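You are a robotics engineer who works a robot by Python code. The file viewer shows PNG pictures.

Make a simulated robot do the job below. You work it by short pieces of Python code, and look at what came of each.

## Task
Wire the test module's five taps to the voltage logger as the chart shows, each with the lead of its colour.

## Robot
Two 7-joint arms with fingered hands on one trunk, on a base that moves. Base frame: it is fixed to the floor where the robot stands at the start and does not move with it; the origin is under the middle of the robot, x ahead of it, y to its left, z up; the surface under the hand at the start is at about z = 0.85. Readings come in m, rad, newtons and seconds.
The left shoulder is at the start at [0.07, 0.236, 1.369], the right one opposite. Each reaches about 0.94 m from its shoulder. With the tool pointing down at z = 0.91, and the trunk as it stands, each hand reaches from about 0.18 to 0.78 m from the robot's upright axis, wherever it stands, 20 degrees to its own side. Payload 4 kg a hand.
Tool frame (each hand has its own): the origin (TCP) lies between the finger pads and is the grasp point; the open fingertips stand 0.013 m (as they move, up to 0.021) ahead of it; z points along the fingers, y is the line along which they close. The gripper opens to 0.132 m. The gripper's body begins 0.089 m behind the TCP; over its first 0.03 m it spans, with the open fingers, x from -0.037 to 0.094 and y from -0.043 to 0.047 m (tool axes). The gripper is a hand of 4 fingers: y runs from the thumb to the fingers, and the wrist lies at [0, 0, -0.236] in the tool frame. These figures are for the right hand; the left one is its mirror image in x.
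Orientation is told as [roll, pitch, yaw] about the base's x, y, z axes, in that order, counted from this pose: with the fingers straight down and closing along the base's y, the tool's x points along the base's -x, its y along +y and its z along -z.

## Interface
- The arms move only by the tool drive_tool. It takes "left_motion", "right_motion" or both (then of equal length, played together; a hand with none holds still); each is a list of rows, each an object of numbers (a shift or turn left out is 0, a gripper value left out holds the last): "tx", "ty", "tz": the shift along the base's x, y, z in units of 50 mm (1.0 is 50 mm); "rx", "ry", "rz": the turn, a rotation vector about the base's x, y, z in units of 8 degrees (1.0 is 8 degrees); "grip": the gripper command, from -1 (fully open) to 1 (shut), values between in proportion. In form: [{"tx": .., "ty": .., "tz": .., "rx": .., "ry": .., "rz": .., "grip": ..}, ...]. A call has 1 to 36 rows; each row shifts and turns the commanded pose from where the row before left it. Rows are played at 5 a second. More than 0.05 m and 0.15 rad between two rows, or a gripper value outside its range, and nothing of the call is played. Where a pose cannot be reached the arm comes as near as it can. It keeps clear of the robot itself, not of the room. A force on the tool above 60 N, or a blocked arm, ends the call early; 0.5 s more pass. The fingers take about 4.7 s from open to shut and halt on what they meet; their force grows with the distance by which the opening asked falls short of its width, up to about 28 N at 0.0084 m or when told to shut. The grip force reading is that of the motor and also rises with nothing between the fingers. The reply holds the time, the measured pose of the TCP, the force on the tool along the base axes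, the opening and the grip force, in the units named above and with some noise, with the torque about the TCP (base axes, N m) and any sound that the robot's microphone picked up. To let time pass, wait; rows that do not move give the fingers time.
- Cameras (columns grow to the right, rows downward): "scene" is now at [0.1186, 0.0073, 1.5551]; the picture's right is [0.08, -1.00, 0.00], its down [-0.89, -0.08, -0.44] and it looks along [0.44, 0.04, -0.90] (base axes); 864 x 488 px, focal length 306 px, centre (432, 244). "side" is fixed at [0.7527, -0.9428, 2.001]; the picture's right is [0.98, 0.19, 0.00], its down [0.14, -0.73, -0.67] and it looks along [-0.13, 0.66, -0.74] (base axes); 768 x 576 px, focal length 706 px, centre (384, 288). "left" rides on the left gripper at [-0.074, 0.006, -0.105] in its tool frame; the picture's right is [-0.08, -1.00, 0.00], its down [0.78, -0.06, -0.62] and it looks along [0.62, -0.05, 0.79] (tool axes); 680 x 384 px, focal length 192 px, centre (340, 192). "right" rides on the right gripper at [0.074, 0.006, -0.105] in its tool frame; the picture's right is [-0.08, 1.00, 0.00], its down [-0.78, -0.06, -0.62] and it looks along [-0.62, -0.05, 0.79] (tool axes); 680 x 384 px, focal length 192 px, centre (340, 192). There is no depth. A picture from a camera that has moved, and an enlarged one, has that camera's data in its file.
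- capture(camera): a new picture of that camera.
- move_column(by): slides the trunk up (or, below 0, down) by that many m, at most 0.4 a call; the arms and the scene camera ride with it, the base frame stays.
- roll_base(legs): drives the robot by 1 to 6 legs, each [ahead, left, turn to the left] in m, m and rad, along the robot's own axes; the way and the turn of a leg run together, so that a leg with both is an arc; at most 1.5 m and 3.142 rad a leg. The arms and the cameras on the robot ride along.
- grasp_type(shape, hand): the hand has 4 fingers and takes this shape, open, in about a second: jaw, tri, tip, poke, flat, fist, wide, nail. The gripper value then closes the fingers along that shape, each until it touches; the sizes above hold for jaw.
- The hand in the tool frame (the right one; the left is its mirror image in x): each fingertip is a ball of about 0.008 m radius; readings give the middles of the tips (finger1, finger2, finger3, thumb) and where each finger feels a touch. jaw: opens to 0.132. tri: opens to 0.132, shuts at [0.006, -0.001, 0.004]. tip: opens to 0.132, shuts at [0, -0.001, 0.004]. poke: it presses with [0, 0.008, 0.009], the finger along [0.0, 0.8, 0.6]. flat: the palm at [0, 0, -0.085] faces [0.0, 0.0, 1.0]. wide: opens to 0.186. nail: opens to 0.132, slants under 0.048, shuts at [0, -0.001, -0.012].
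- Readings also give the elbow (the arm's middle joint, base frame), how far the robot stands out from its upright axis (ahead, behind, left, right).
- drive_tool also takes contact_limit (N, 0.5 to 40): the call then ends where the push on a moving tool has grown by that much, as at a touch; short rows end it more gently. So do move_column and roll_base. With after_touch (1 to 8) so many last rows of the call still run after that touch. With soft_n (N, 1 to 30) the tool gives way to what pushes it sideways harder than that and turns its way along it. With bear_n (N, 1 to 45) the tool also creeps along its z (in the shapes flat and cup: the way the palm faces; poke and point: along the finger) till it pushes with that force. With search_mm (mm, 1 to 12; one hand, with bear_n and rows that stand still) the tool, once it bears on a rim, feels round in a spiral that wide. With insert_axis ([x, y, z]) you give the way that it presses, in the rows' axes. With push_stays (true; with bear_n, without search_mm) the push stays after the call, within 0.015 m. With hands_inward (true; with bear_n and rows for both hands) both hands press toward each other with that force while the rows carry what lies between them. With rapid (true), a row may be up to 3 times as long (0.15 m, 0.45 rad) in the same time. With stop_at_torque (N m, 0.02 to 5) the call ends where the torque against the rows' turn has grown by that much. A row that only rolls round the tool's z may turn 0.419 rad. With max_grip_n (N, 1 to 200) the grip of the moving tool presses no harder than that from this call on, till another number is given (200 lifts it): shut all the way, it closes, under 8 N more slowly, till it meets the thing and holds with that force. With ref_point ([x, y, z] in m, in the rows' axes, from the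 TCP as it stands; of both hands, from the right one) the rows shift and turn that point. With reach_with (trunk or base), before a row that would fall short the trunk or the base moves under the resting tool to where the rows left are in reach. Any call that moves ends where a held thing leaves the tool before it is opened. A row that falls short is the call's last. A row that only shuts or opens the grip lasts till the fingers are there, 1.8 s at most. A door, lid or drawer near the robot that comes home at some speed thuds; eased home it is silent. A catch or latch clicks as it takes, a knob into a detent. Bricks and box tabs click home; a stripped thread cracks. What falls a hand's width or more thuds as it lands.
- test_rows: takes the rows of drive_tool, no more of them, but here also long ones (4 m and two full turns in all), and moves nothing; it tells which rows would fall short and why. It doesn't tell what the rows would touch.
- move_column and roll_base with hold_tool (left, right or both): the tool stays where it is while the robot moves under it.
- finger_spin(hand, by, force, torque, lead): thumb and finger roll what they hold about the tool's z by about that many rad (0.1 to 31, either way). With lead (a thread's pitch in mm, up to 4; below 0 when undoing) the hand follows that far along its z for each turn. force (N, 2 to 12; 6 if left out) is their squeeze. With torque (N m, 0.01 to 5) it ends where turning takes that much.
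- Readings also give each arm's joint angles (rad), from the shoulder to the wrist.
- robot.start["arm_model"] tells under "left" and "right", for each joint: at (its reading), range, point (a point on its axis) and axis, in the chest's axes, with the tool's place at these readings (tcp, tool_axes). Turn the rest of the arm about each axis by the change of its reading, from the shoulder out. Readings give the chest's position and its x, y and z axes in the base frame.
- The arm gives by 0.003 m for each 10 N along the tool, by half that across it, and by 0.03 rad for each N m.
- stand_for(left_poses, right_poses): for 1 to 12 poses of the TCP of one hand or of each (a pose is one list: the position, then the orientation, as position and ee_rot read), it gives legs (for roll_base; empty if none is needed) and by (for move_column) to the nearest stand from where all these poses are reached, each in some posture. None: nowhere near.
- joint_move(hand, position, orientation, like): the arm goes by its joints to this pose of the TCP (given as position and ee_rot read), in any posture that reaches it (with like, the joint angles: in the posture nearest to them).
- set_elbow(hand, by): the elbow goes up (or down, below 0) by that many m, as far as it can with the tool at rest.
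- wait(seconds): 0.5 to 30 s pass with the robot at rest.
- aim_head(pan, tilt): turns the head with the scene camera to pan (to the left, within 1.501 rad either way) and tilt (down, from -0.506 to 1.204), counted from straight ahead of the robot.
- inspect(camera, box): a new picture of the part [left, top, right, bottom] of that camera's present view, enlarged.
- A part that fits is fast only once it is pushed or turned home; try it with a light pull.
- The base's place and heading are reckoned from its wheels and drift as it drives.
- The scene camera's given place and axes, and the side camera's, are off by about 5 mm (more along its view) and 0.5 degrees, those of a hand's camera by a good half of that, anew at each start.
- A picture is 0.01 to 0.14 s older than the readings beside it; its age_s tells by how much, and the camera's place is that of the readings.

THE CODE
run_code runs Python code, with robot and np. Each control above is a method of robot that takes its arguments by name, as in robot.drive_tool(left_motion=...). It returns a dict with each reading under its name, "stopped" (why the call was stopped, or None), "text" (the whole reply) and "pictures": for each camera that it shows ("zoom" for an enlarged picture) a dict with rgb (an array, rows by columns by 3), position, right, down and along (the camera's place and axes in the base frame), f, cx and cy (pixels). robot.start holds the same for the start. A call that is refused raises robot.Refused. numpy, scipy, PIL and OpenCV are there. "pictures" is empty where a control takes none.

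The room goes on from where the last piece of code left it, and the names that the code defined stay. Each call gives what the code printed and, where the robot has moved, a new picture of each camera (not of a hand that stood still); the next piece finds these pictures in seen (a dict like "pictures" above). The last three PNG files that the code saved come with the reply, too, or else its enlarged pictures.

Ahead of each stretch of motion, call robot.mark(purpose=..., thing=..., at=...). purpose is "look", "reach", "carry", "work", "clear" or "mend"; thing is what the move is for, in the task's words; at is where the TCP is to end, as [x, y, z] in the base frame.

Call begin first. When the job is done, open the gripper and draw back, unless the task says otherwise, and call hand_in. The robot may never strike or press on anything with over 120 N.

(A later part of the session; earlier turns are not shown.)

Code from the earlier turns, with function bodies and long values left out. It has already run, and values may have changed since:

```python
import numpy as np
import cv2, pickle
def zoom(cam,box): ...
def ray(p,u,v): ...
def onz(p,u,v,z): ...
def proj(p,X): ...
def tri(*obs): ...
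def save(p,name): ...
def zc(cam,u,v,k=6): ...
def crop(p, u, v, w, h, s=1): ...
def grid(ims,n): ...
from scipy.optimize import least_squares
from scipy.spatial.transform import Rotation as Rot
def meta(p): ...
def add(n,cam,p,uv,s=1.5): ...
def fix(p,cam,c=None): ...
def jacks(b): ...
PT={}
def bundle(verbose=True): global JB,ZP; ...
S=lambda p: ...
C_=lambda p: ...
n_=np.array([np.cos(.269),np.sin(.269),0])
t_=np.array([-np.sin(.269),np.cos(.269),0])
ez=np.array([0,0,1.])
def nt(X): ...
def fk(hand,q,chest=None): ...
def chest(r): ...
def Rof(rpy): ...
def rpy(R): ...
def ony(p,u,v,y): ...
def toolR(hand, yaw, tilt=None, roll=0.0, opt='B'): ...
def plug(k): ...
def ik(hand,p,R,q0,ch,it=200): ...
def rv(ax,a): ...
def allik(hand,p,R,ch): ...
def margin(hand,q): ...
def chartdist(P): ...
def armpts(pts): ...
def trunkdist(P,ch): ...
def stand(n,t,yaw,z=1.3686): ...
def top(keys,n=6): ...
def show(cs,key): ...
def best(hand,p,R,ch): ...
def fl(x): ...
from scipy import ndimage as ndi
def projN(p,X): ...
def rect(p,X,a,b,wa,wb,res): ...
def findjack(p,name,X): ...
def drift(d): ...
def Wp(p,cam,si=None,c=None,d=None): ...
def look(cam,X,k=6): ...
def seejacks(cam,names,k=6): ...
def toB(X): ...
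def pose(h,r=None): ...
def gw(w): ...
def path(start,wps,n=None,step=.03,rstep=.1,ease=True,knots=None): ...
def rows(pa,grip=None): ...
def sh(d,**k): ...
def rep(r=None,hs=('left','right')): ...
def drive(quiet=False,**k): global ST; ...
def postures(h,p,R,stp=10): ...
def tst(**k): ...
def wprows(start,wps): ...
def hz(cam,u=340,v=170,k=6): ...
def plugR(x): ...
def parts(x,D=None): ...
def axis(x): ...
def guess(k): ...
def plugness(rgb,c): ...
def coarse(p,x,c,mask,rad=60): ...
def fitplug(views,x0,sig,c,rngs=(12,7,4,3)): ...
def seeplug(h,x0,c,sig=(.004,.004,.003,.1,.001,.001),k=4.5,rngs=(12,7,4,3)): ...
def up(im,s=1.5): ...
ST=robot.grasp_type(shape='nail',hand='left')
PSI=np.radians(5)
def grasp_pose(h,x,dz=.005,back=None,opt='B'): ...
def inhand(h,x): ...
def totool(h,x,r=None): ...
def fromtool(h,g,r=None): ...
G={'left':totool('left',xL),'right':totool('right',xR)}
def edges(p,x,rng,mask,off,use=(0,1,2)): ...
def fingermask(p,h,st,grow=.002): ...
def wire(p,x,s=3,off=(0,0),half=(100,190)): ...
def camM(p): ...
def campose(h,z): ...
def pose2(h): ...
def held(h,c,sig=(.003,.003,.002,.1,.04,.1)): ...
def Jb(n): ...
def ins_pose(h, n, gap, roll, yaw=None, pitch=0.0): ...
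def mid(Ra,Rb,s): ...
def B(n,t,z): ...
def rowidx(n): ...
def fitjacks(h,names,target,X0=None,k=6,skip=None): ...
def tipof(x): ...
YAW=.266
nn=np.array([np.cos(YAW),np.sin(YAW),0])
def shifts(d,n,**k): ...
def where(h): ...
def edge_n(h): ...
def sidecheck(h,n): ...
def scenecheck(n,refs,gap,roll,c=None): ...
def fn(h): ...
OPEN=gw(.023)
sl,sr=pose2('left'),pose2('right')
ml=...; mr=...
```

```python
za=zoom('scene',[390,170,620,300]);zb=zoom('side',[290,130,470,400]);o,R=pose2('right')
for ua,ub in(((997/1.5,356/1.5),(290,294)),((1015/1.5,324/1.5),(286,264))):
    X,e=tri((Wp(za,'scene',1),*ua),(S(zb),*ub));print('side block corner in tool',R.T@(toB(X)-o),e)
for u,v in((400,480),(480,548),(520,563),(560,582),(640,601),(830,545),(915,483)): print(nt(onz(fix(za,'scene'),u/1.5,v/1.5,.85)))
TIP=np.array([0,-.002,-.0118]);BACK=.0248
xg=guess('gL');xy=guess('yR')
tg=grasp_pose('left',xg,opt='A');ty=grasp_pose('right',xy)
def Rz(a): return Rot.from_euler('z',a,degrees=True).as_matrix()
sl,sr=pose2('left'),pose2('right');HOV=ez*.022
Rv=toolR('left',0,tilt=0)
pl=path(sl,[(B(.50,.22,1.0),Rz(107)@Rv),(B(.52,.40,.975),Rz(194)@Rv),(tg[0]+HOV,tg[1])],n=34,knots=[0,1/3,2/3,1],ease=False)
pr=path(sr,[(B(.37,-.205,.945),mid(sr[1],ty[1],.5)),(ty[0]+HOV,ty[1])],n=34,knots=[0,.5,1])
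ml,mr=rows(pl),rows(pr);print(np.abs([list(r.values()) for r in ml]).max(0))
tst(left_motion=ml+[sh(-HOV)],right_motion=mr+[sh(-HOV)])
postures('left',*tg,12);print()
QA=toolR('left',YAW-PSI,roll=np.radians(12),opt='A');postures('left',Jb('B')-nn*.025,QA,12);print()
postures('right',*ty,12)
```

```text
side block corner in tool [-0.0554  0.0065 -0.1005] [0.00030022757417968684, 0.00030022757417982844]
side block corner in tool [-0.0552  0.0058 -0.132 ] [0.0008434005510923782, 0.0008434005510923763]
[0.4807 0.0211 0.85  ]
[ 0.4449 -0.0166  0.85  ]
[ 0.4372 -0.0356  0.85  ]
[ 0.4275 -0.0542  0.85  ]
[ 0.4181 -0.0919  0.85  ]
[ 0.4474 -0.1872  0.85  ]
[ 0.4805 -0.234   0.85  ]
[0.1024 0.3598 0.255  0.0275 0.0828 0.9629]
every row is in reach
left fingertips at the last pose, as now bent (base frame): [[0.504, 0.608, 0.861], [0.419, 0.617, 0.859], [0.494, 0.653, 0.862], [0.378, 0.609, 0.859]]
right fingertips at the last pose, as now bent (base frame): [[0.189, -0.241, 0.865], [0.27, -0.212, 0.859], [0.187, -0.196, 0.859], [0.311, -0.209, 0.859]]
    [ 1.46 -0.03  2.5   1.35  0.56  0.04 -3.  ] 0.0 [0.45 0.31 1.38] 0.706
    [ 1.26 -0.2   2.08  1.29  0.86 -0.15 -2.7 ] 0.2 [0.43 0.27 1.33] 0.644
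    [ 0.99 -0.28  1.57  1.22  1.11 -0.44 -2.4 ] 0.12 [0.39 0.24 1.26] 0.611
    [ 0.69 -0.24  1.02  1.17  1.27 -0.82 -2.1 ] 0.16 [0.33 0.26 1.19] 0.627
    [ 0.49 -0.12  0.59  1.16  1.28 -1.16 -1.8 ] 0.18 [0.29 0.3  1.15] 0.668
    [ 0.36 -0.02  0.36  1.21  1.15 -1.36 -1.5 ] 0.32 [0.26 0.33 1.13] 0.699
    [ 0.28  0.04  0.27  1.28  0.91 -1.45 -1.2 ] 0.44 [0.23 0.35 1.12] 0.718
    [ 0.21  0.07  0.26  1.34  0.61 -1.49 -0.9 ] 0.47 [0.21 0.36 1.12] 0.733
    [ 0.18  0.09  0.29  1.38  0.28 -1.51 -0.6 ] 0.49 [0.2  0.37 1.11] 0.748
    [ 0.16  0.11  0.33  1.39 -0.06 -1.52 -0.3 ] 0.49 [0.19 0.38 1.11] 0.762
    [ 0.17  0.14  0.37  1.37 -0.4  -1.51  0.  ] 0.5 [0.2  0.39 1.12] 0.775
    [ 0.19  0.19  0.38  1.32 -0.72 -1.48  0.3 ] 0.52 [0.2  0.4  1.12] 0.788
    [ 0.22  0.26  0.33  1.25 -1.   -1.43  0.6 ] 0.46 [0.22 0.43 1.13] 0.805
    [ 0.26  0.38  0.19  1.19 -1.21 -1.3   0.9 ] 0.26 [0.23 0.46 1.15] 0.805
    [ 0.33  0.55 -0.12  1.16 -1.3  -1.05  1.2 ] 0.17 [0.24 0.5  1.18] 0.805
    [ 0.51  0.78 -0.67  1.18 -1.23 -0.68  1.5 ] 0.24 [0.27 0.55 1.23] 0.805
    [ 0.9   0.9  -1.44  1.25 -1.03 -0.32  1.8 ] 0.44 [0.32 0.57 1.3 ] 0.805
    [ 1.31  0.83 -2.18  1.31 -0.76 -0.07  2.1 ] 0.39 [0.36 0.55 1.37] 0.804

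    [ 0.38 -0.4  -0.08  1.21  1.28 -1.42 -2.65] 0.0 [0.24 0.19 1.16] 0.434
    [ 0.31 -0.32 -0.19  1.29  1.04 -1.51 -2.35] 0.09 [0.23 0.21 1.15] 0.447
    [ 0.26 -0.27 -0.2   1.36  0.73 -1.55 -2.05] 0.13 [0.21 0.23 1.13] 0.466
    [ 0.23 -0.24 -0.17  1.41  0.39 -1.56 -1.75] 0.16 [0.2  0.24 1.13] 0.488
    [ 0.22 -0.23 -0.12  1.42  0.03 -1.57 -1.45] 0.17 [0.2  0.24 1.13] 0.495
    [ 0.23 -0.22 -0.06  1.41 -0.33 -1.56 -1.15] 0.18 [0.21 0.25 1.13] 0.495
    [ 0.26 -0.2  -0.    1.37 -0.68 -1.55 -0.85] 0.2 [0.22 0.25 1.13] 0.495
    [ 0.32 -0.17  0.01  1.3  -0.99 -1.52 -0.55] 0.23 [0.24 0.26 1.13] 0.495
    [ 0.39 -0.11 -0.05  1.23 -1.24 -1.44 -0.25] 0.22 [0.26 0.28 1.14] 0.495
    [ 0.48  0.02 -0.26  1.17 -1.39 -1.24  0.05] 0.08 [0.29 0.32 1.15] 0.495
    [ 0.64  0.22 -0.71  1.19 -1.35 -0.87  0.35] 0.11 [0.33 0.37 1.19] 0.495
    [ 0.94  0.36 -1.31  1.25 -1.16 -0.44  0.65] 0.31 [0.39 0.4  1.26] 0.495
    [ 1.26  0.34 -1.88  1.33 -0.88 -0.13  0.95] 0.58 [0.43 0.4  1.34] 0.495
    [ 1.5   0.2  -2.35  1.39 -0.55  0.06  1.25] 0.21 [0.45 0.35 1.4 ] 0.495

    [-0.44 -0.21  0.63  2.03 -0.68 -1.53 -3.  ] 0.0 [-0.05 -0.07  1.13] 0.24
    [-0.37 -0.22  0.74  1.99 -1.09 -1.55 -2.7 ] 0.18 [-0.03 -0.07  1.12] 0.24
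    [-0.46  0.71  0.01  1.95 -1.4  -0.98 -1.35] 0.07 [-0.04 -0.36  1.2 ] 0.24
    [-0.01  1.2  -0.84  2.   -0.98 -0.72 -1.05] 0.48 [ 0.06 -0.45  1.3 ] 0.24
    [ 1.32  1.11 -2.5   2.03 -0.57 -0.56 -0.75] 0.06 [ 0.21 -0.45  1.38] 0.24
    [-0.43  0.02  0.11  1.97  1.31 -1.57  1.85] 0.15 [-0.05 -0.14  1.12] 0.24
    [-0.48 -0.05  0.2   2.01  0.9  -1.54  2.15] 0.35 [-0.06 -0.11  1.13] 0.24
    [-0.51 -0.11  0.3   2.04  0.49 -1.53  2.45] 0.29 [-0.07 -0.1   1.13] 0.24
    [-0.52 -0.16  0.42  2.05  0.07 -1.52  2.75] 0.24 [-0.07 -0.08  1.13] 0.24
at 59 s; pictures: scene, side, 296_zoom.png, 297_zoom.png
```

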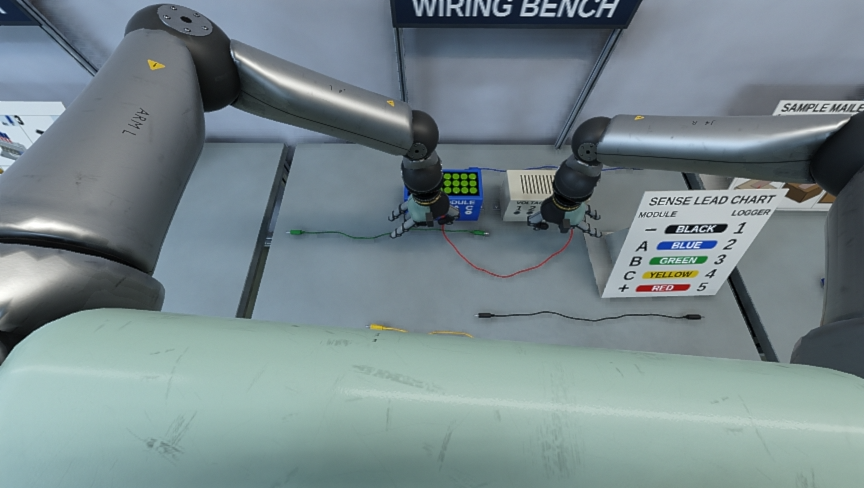

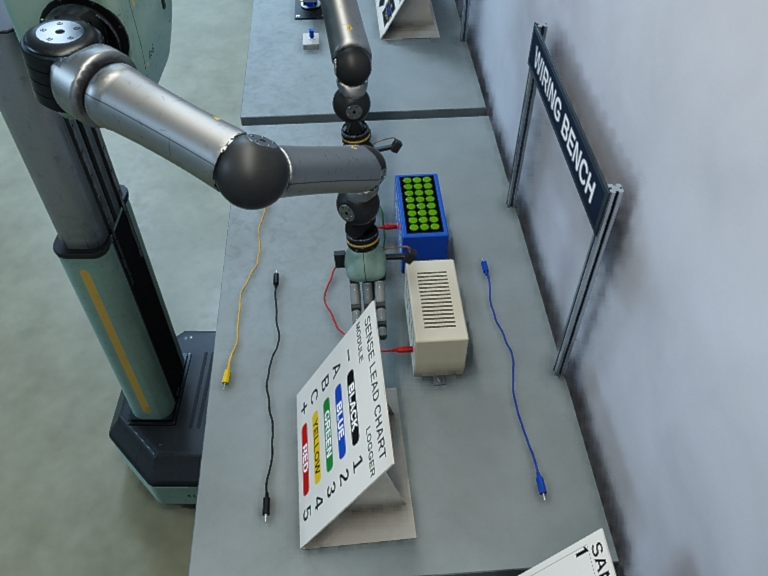

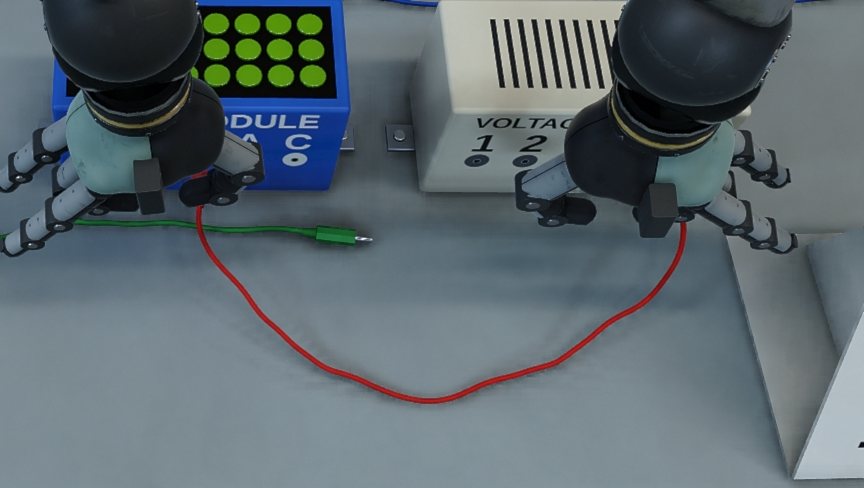

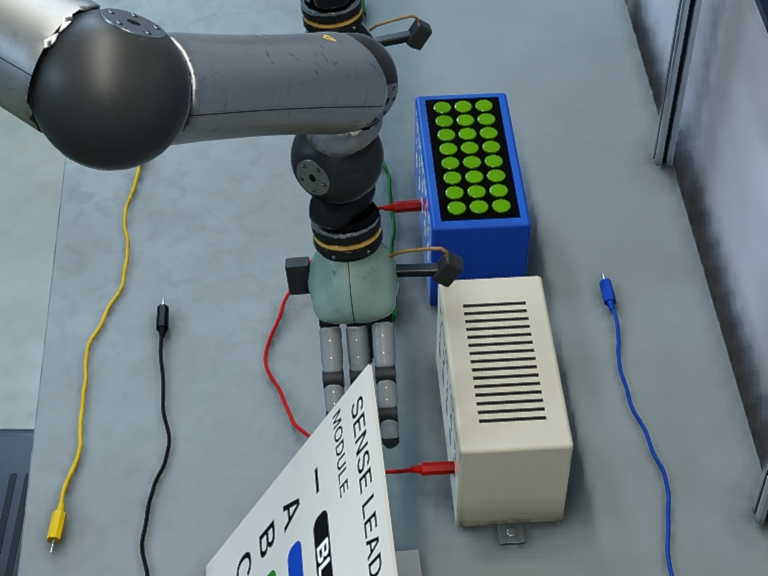

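```python
robot.mark(purpose='reach',thing='green lead (module end) and yellow lead (logger end)',at=fl(tg[0]))
drive(left_motion=ml,right_motion=mr)
FLAT=(.004,.004,.002,.15,.001,.001);RG=(12,8,6,4,3)
xL,i1,zL=seeplug('left',xg,'g',FLAT,4,RG);xR,i2,zR=seeplug('right',xy,'y',FLAT,4,RG)
save(grid([wire(zL,xL,2),wire(zR,xR,2)],2),'a.png')
```

```text
t 67.4 stopped: None ["left joints allow a turn about the tool's z of: [5.236, -1.222]", "right joints allow a turn about the tool's z of: [3.84, -2.269]"]
  left ntz [0.5476 0.4862 0.8708] rpy [ 0.033  0.071 -1.394] F(ntz) [ 0.2 -1.1  0.3] T [-0.01, 0.0, 0.02] w 0.025 gf 0.0
      q [ 1.09  0.94 -1.7   1.36 -0.99 -0.25  1.94] marg 0.47 elbow [0.33 0.58 1.34] chart 0.803 tips [-0.0001, 0.0199, -0.0104] [-0.0002, -0.0213, -0.0129]
  right ntz [ 0.2231 -0.28    0.8709] rpy [0.036 0.073 1.647] F(ntz) [0.  0.8 0.5] T [0.03, 0.02, 0.0] w 0.0231 gf 0.0
      q [ 1.07  1.27 -2.1   2.09 -0.76 -0.6  -0.82] marg 0.42 elbow [ 0.15 -0.47  1.37] chart 0.253 tips [-0.0007, 0.0186, -0.0111] [0.0001, -0.0216, -0.0121]
left front ntz [0.5494 0.5063 0.8533] ypr deg [105.  -0.  -0.] d mm [ 1.8 -2.4  0. ] (0.24, [116])
right front ntz [ 0.2199 -0.3021  0.8542] ypr deg [-80.9  -0.   -0. ] d mm [-2.3  3.4  1. ] (0.37, [150])
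at 67 s; pictures: scene, right, left, side, a.png
```

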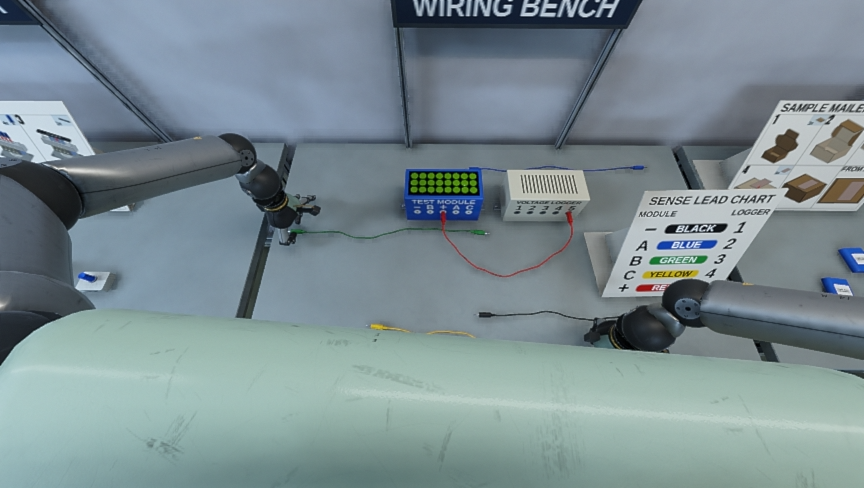

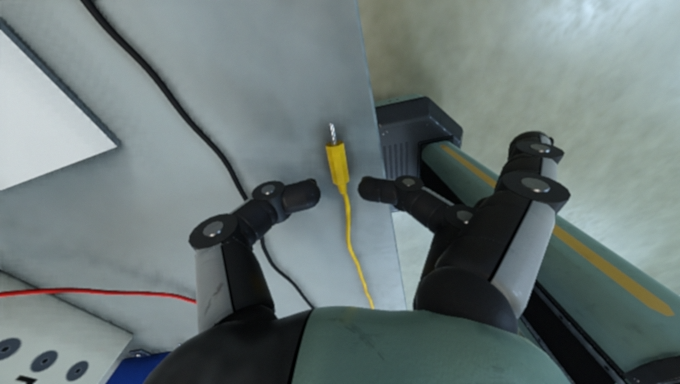

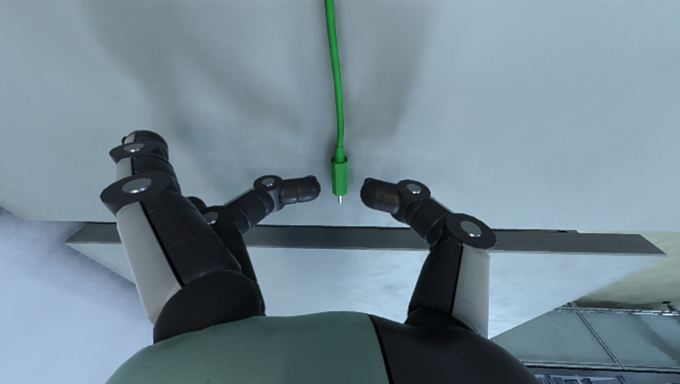

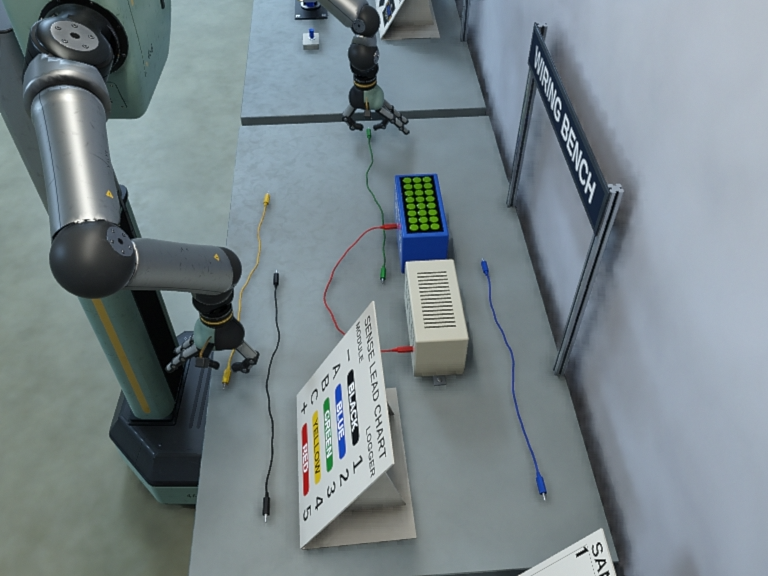

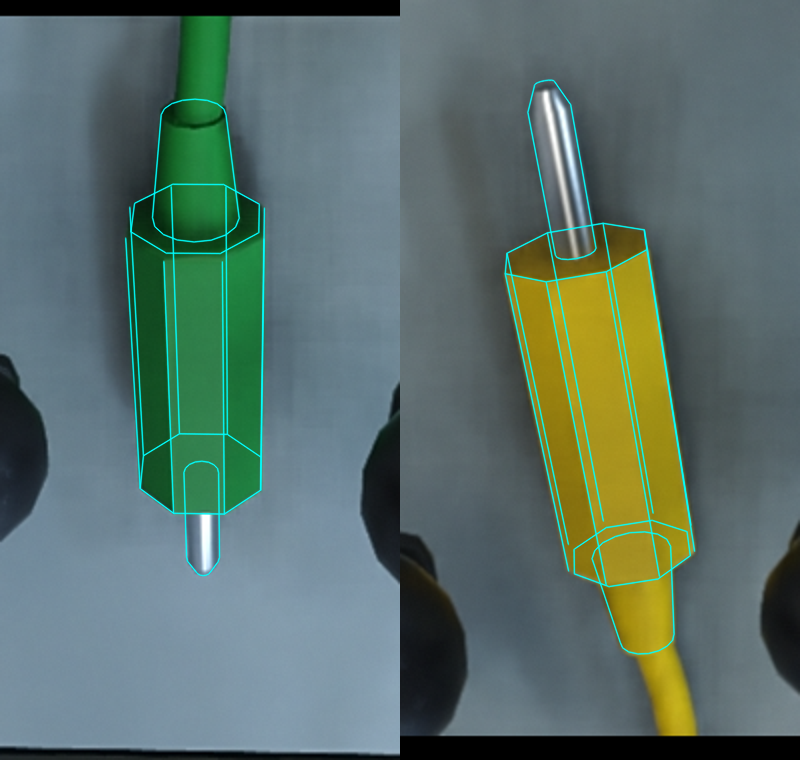

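```python
def cpose(h): return campose(h,fix(robot.capture(camera=h)['pictures'][h],h))
def pinchrel(h,x):
    o,R=cpose(h);d=plugR(x).T@(o+R@TIP-x[:3]);print(h,'pinch in plug mm',np.round(d*1000,1));return d
def pick(items,lift=True):
    # items: {hand:(x, colour, option)}
    mo={}
    for h,(x,c,opt) in items.items():
        p,R=grasp_pose(h,x,opt=opt,dz=.0078+(x[2]-.854)*.7);mo[h+'_motion']=rows(path(cpose(h),[(p,R)],n=4))
    drive(**mo)
    drive(**{h+'_motion':[{}]*4 for h in items},bear_n=4,insert_axis=[0,0,-1])
    ok=True;X={};ims=[]
    for h,(x,c,opt) in items.items():
        X[h],_,z=seeplug(h,x,c,FLAT,3.8,RG);d=pinchrel(h,X[h]);ims.append(wire(z,X[h],2))
        ok&=(-.0268<d[0]<-.0232) and abs(d[1])<.0035 and d[2]<.0075 and (h+'_touch') in ST
    save(grid(ims,2),'a.png')
    if not ok: print('NOT closing');return X
    return closeup(items,X,lift)
def closeup(items,X,lift=True):
    drive(**{h+'_motion':[{'grip':1}] for h in items},bear_n=4,insert_axis=[0,0,-1],max_grip_n=8)
    ims=[]
    for h,(x,c,opt) in items.items():
        X[h],_,z=seeplug(h,X[h],c,(.004,.004,.002,.1,.01,.05),3.8,RG);o,R=cpose(h);G[h]=(R.T@(X[h][:3]-o),R.T@plugR(X[h]));pinchrel(h,X[h]);held(h,c)
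    if lift and all(ST[h+'_finger_force']>6 for h in items):
        robot.mark(**NEXT)
        drive(**{h+'_motion':[sh(ez*.006),sh(ez*.008),sh(ez*.008)] for h in items})
    save(grid([held(h,items[h][1])[1] for h in items],2),'a.png')
    return X
NEXT=dict(purpose='carry',thing='green plug to module tap B, yellow plug to logger jack 4',at=fl(Jb('B')-nn*.04))
X=pick({'left':(xL,'g','A'),'right':(xR,'y','B')})
```

```text
t 68.6 stopped: None ["left joints allow a turn about the tool's z of: [5.236, -1.222]", "right joints allow a turn about the tool's z of: [3.84, -2.269]"]
  left ntz [0.5517 0.485  0.8496] rpy [ 0.032  0.071 -1.395] F(ntz) [-0.5 -0.1  0. ] T [-0.02, -0.02, 0.0] w 0.025 gf 0.1
      q [ 1.06  0.89 -1.71  1.28 -0.95 -0.23  1.91] marg 0.51 elbow [0.33 0.57 1.33] chart 0.802 tips [-0.0001, 0.0199, -0.0104] [-0.0002, -0.0213, -0.0129]
  right ntz [ 0.2192 -0.2781  0.8515] rpy [0.036 0.073 1.647] F(ntz) [ 0.9 -0.6  0.6] T [0.01, 0.01, 0.01] w 0.0231 gf 0.1
      q [ 1.02  1.23 -2.11  2.04 -0.7  -0.61 -0.84] marg 0.45 elbow [ 0.16 -0.46  1.36] chart 0.247 tips [-0.0007, 0.0186, -0.0111] [0.0001, -0.0216, -0.0121]
t 70.1 stopped: None ['left_mean force: [-0.71, -0.02, 3.3]', 'left_touch: [-, -, -, [-0.0021, -0.0216, -0.0036]]', 'right_mean force: [0.28, 0.18, 2.15]', 'right_touch: [-, -, -, [-0.0017, -0.0208, -0.0034]]', "left joints allow a turn about the tool's z of: [5.236, -1.222]", "right joints allow a turn about the tool's z of: [3.84, -2.269]"]
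  left ntz [0.5534 0.4862 0.8474] rpy [ 0.035  0.068 -1.395] F(ntz) [-0.6 -0.6  6. ] T [0.0, 0.14, 0.0] w 0.0248 gf 0.0
      q [ 1.05  0.89 -1.71  1.27 -0.95 -0.22  1.9 ] marg 0.52 elbow [0.33 0.57 1.33] chart 0.804 tips [-0.0001, 0.0199, -0.0104] [-0.0002, -0.0218, -0.0129]
  right ntz [ 0.2208 -0.2772  0.8478] rpy [0.033 0.07  1.647] F(ntz) [1.4 0.1 3.2] T [0.05, -0.05, -0.02] w 0.0228 gf 0.1
      q [ 1.02  1.22 -2.11  2.04 -0.69 -0.61 -0.84] marg 0.45 elbow [ 0.16 -0.46  1.36] chart 0.247 tips [-0.0007, 0.0186, -0.0111] [0.0011, -0.0211, -0.0144]
left front ntz [0.549  0.5067 0.8536] ypr deg [105.1  -0.   -0. ] d mm [-0.4  0.3  0.3] (0.25, [124])
left pinch in plug mm [-24.   -0.8   4.6]
right front ntz [ 0.2201 -0.3041  0.8545] ypr deg [-80.8  -0.   -0. ] d mm [ 0.2 -2.   0.3] (0.24, [167])
right pinch in plug mm [-24.9   0.    5.5]
t 72.4 stopped: None ['left_touch: [[-0.0223, 0.0941, 0.0006], [0.0003, 0.0046, -0.0107], [0.0234, 0.0907, 0.004], [0.0007, -0.0082, -0.0118]]', 'right_touch: [-, [-0.0002, 0.006, -0.0111], -, [-0.0001, -0.0104, -0.011]]', "left joints allow a turn about the tool's z of: [5.236, -1.222]", "right joints allow a turn about the tool's z of: [3.84, -2.269]"]
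  left ntz [0.5543 0.4831 0.8477] rpy [ 0.054  0.064 -1.393] F(ntz) [ 1.2 -0.8  3.8] T [0.02, -0.38, 0.01] w 0.0073 gf 8.1
      q [ 1.05  0.91 -1.7   1.29 -0.92 -0.23  1.9 ] marg 0.54 elbow [0.33 0.57 1.33] chart 0.805 tips [-0.0002, 0.0101, -0.0113] [-0.0004, -0.0157, -0.0136]
  right ntz [ 0.2201 -0.2773  0.8463] rpy [0.035 0.071 1.648] F(ntz) [ 0.7 -0.2  3.8] T [0.01, -0.07, -0.04] w 0.0087 gf 7.8
      q [ 1.02  1.22 -2.11  2.03 -0.69 -0.61 -0.85] marg 0.45 elbow [ 0.16 -0.46  1.36] chart 0.246 tips [-0.0003, 0.01, -0.011] [-0.0005, -0.0151, -0.0138]
left front ntz [0.5547 0.5059 0.8542] ypr deg [103.4  -0.7  -1.8] d mm [ 5.7 -0.8  0.6] (0.28, [90])
left pinch in plug mm [-24.    1.2   4.4]
left front ntz [0.5547 0.5049 0.8548] ypr deg [103.4  -2.2  -2.1] d mm [-0.  -1.   0.6] (0.26, [88])
   in tool: front [ 0.0227 -0.0022 -0.0064] axis [ 0.9934 -0.059   0.0982] pinch in plug mm [-23.1   1.2   3.2]
right front ntz [ 0.2184 -0.3037  0.8553] ypr deg [-82.2  -0.3  -0.2] d mm [-1.6  0.4  0.8] (0.24, [137])
right pinch in plug mm [-25.2   0.6   3.5]
right front ntz [ 0.2184 -0.3038  0.8555] ypr deg [-82.2  -0.5  -0.2] d mm [-0.  -0.   0.1] (0.23, [137])
   in tool: front [ 0.0249 -0.003  -0.0065] axis [ 0.9949 -0.063   0.0787] pinch in plug mm [-25.2   0.7   3.3]
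t 73.5 stopped: None ['left_touch: [-, [0.0001, 0.0049, -0.0113], -, [-0.0006, -0.0079, -0.0113]]', 'right_touch: [-, [-0.0005, 0.004, -0.0109], -, [-0.0002, -0.0076, -0.0125]]', "left joints allow a turn about the tool's z of: [5.236, -1.222]", "right joints allow a turn about the tool's z of: [3.84, -2.269]"]
  left ntz [0.5528 0.4843 0.8671] rpy [ 0.039  0.065 -1.394] F(ntz) [ 0.5  0.3 -0.6] T [0.02, 0.0, -0.02] w 0.0073 gf 7.9
      q [ 1.08  0.93 -1.69  1.34 -0.98 -0.24  1.92] marg 0.48 elbow [0.33 0.58 1.34] chart 0.804 tips [-0.0002, 0.0101, -0.0113] [-0.0004, -0.0157, -0.0136]
  right ntz [ 0.2199 -0.2775  0.8673] rpy [0.038 0.073 1.646] F(ntz) [-0.1 -0.5  0.8] T [0.03, -0.01, 0.01] w 0.0077 gf 8.4
      q [ 1.05  1.26 -2.09  2.1  -0.75 -0.62 -0.82] marg 0.42 elbow [ 0.15 -0.47  1.37] chart 0.256 tips [-0.0003, 0.01, -0.011] [0.0003, -0.015, -0.0133]
left front ntz [0.5515 0.5057 0.8725] ypr deg [103.2  -2.2  -1.1] d mm [-0.  -0.3  0.3] (0.23, [91])
   in tool: front [ 0.0225 -0.0022 -0.0067] axis [ 0.9933 -0.0592  0.0996] pinch in plug mm [-22.9   1.2   2.8]
right front ntz [ 0.2181 -0.3013  0.8742] ypr deg [-82.2  -0.8  -1.4] d mm [ 0.4  0.7 -2.7] (0.23, [136])
   in tool: front [ 0.0239 -0.0034 -0.0039] axis [ 0.9946 -0.0608  0.0836] pinch in plug mm [-24.5   0.2   5.9]
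at 73 s; pictures: scene, right, left, side, a.png
```

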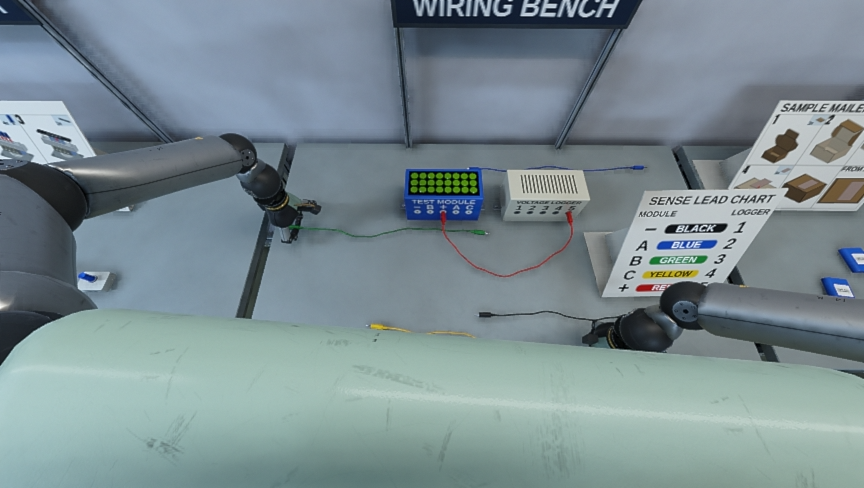

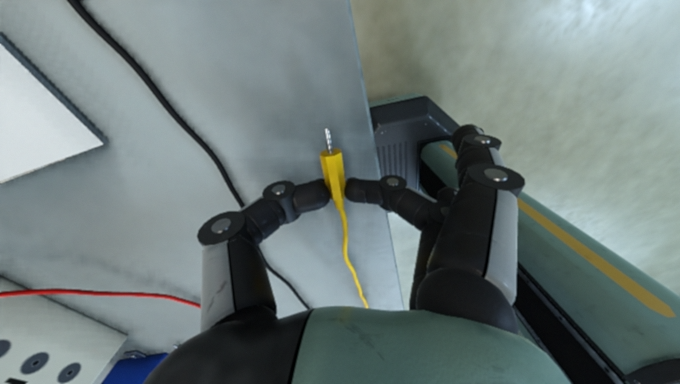

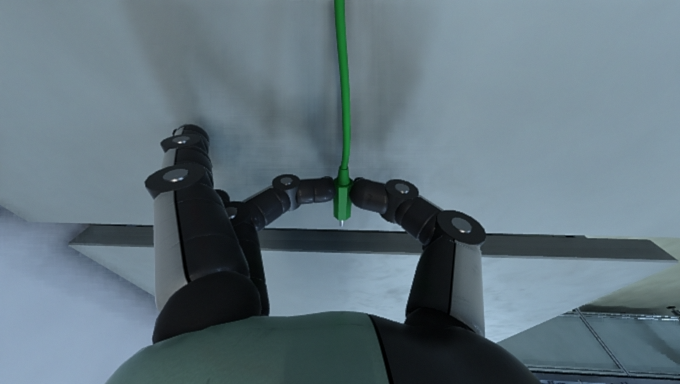

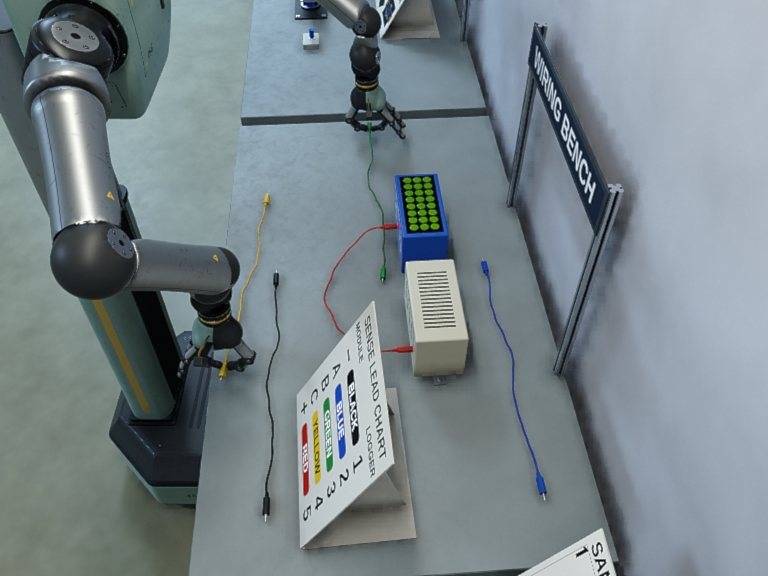

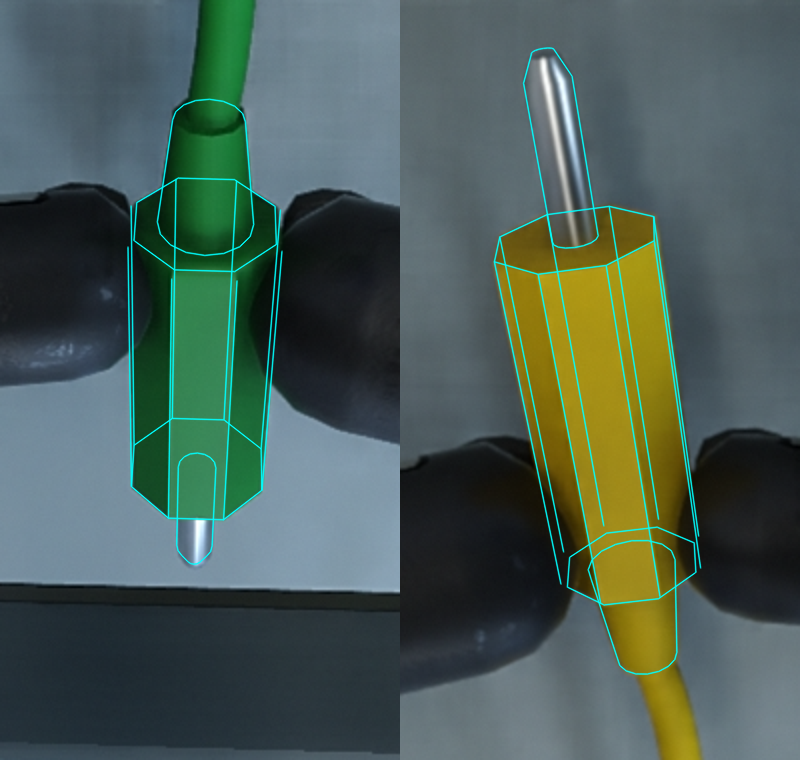

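```python
FACE=.5895
tl=ins_pose('left','B',.012,13,yaw=YAW-np.radians(1.3));tr=ins_pose('right','4',.043,12,yaw=YAW-np.radians(1.))
print(nt(tl[0]),rpy(tl[1]),nt(tr[0]),rpy(tr[1]))
sl,sr=pose2('left'),pose2('right')
pl=path(sl,[(B(.49,.34,.915),mid(sl[1],tl[1],.5)),(B(.51,.125,.92),tl[1]),tl],n=27,knots=[0,.38,.82,1])
pr=path(sr,[(B(.27,-.23,1.03),mid(sr[1],tr[1],.2)),(B(.40,-.205,1.04),mid(sr[1],tr[1],.55)),(B(.497,-.21,.935),tr[1]),tr],n=27,knots=[0,.3,.54,.85,1])
print(np.round(np.linalg.norm(pr[0]-toB(PT['yLb']),axis=1),3))
ml,mr=rows(pl),rows(pr)
def go(**k):
    txt=robot.test_rows(**{a:b for a,b in k.items() if a.endswith('_motion')})['text']
    if not txt.startswith('every'): print(txt);return False
    drive(**k);return ST['stopped'] is None
if go(left_motion=ml,right_motion=mr):
    a=held('left','g');b=held('right','y');save(grid([a[1],b[1]],2),'a.png');xL,xR=a[0],b[0]
    yR,jr=fitjacks('right','234','4');save(jr,'b.png');print(nt(yR[:3]-tipof(xR)))
    save(up(hz('left',340,225,2.5),2),'c.png')
```

```text
[0.5416 0.1063 0.8888] [ 0.2219  0.1105 -2.9341] [ 0.5088 -0.2478  0.8919] [ 0.2049  0.0945 -2.9356]
[0.494 0.491 0.489 0.486 0.485 0.484 0.483 0.483 0.481 0.477 0.472 0.468
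 0.466 0.468 0.472 0.475 0.477 0.477 0.477 0.478 0.479 0.481 0.484 0.489
 0.496 0.504 0.51  0.516]
t 80.0 stopped: None ['left_touch: [-, [-0.0004, 0.0056, -0.0115], -, [-0.0009, -0.0079, -0.012]]', 'right_touch: [-, [-0.0001, 0.0054, -0.0106], -, [-0.0006, -0.0068, -0.0117]]', "left joints allow a turn about the tool's z of: [4.363, -3.491]", "right joints allow a turn about the tool's z of: [5.585, -0.873]"]
  left ntz [0.5423 0.1066 0.891 ] rpy [ 0.223  0.115 -2.929] F(ntz) [-0.7  0.4 -0.1] T [0.0, 0.01, -0.01] w 0.007 gf 7.3
      q [ 1.17  0.41 -1.79  1.46 -0.88 -0.3   0.95] marg 0.59 elbow [0.42 0.42 1.31] chart 0.495 tips [-0.0002, 0.0101, -0.0113] [-0.0004, -0.0157, -0.0136]
  right ntz [ 0.5102 -0.2488  0.8919] rpy [ 0.202  0.092 -2.932] F(ntz) [ 0.2  1.3 -0.1] T [0.02, 0.01, 0.0] w 0.007 gf 8.2
      q [ 1.42  0.64 -2.19  1.53 -0.96 -0.3  -2.23] marg 0.38 elbow [ 0.34 -0.35  1.39] chart 0.138 tips [-0.0003, 0.01, -0.011] [0.0003, -0.015, -0.0133]
left front ntz [0.5634 0.1079 0.8971] ypr deg [ 13.8  -0.2 -11.8] d mm [ 0.3 -0.3 -0.7] (0.3, [89])
   in tool: front [ 0.0227 -0.0021 -0.0059] axis [ 0.9923 -0.054   0.1116] pinch in plug mm [-23.2   1.2   3.3]
right front ntz [ 0.5317 -0.2461  0.8986] ypr deg [13.7  0.1 -8.8] d mm [ 0.  -0.7  0.1] (0.25, [129])
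   in tool: front [ 0.024  -0.0027 -0.0039] axis [ 0.9954 -0.0477  0.0833] pinch in plug mm [-24.5   0.7   5.9]
right jack 4 ntz [ 0.5856 -0.2445  0.9036] yaw 0.25 res 1.0 [24, 28, 56]
[0.0399 0.002  0.005 ]
at 80 s; pictures: scene, right, left, side, a.png, b.png, c.png
```

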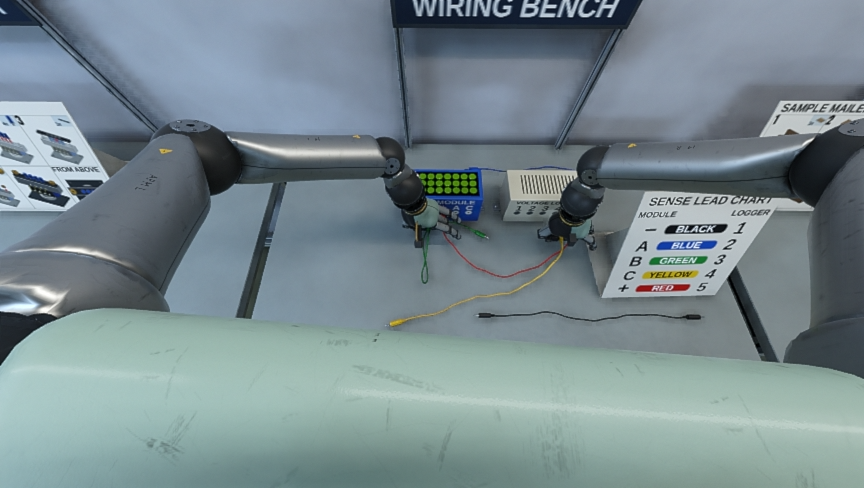

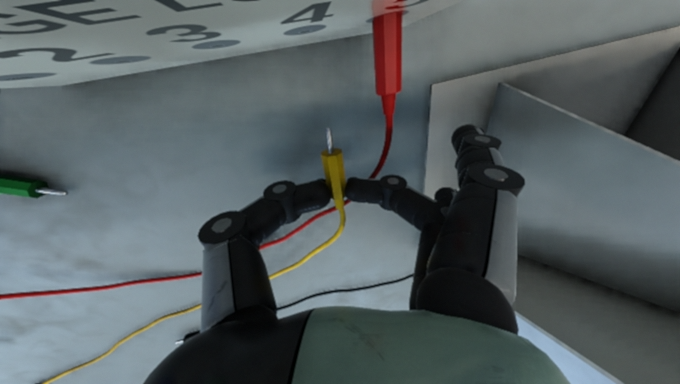

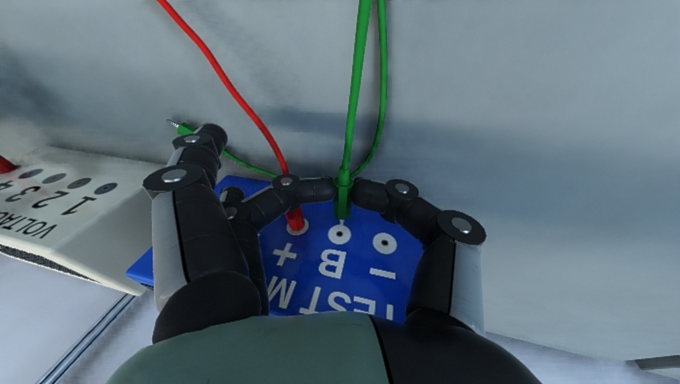

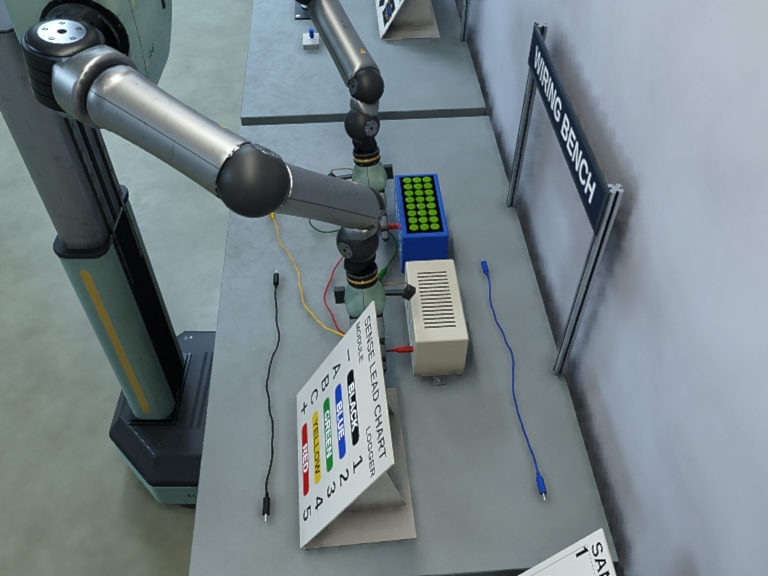

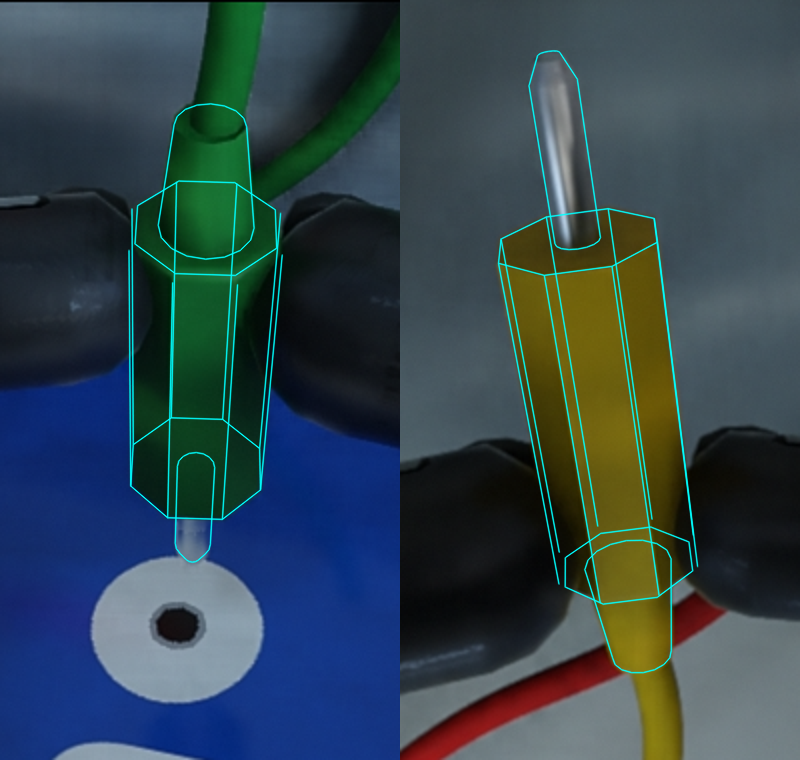

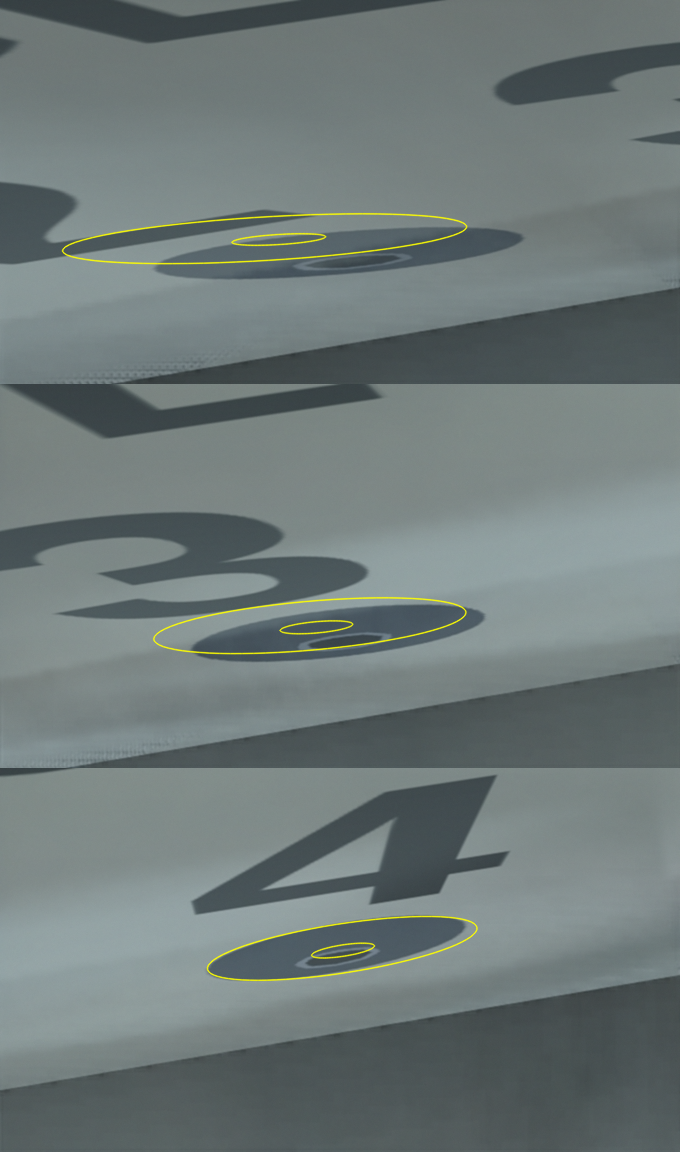

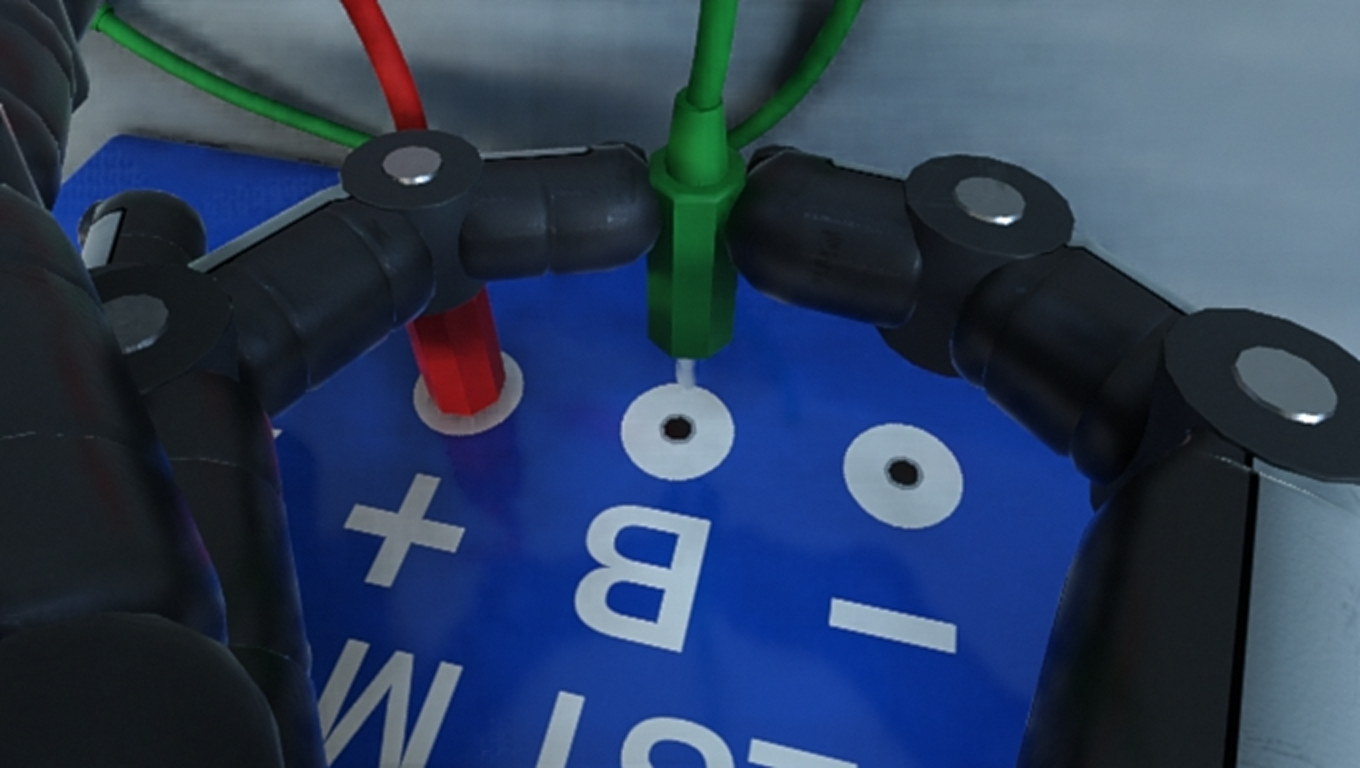

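```python
def fitjacks(h,names,target,X0=None,k=5):
    X0=Jb(target) if X0 is None else X0
    p=fix(robot.capture(camera=h)['pictures'][h],h)
    def cen(y,n): return y[:3]+(rowidx(target)-rowidx(n))*.036*np.array([-np.sin(y[3]),np.cos(y[3]),0])
    def ring(y,n,a,r=.009): return cen(y,n)+r*(np.cos(a)[:,None]*np.array([-np.sin(y[3]),np.cos(y[3]),0])+np.sin(a)[:,None]*ez)
    y0=np.r_[X0,YAW];y=y0.copy();Zs={};A=np.linspace(0,2*np.pi,72,endpoint=False)
    for n in names:
        u,v=projN(p,cen(y,n));Zs[n]=fix(hz(h,u,v,k),h)
    sg=-1 if target in '-B+AC' else 1
    I={n:ndi.gaussian_filter(Zs[n]['rgb'][...,0].astype(np.float32),.8) for n in names}
    D=np.array([a*n_+b*t_+c*ez for a in np.arange(-.007,.0071,.00025) for b in np.arange(-.007,.0071,.001) for c in np.arange(-.004,.0041,.001)]);sc=np.zeros(len(D))
    for n in names:
        for r,s_ in((.0103,1),(.0077,-1)):
            uv=projN(Zs[n],ring(y,n,A[::3],r)[None]+D[:,None]);sc+=sg*s_*ndi.map_coordinates(I[n],[uv[...,1]-.5,uv[...,0]-.5],order=0,mode='nearest').mean(1)
    y[:3]+=D[sc.argmax()];sig=np.array([.005,.005,.004,.006])
    for rng in(9,5,3):
        E={};ts=np.arange(-rng,rng+.01,.25)
        for n in names:
            uv=projN(Zs[n],ring(y,n,A));tg=np.roll(uv,-1,0)-np.roll(uv,1,0);nr=np.c_[tg[:,1],-tg[:,0]];nr/=np.linalg.norm(nr,axis=1)[:,None]
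            nr*=np.sign(((uv-uv.mean(0))*nr).sum(1))[:,None];q=uv[:,None]+ts[None,:,None]*nr[:,None]-.5
            g=sg*ndi.gaussian_filter1d(ndi.map_coordinates(I[n],[q[...,1],q[...,0]],order=1,mode='nearest'),2,axis=1,order=1,mode='nearest')*4
            b=g.argmax(1);ok=(g.max(1)>.4*np.percentile(g.max(1),75))&(b>0)&(b<len(ts)-1)&(uv>4).all(1)&(uv<np.array(I[n].shape[::-1])-4).all(1)
            E[n]=(A[ok],nr[ok],(uv+ts[b][:,None]*nr)[ok])
        def res(y):
            d=np.concatenate([((projN(Zs[n],ring(y,n,E[n][0]))-E[n][2])*E[n][1]).sum(1) for n in E])+y[4]
            return np.r_[(y[:4]-y0)/sig,y[4]/2,np.sign(d)*np.sqrt(2*(np.sqrt(1+d*d)-1))/1.5]
        s=least_squares(res,np.r_[y[:4],0],x_scale=np.r_[sig,1]);y=s.x
    ims=[]
    for n in names:
        im=Zs[n]['rgb'].copy()
        for r in(.009,.0021): cv2.polylines(im,[np.round((projN(Zs[n],ring(y,n,A,r))-.5)*16).astype(np.int32)],True,(255,255,0),1,cv2.LINE_AA,4)
        ims.append(im)
    print(h,'jack',target,'ntz',nt(y[:3]),'yaw',round(y[3],4),'bias',round(y[4],2),'res',round(np.median(np.abs(s.fun[5:]))*1.5,2),[len(E[n][0]) for n in E])
    return y[:4],grid(ims,1)
yR,jr=fitjacks('right','34','4');yL,jl=fitjacks('left','-B','B')
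print('left',nt(yL[:3]-tipof(xL)),'right',nt(yR[:3]-tipof(xR)))
save(grid([jl,jr],2),'a.png')
# the seated red plugs as a cross-check of the plug fit's height bias
x5,_,z5=seeplug('right',np.r_[yR[:3]-t_*.036,YAW,0,-.15],'r',(.003,.003,.003,.03,.03,.1),3,RG);save(wire(z5,x5,2,half=(150,190)),'b.png')
save(up(look('side',PT['JB']-n_*.05)),'c.png')
```

```text
right jack 4 ntz [ 0.5864 -0.2445  0.8984] yaw 0.2674 bias 0.45 res 0.19 [72, 72]
left jack B ntz [0.5897 0.1059 0.8976] yaw 0.2671 bias 0.48 res 0.21 [72, 69]
left [ 0.0123 -0.0015  0.0006] right [ 0.0407  0.0019 -0.0002]
right front ntz [ 0.5867 -0.2802  0.8993] ypr deg [ 15.9  -0.  -10.3] d mm [0.3 0.4 0.9] (0.46, [177])
at 80 s; pictures: a.png, b.png, c.png
```

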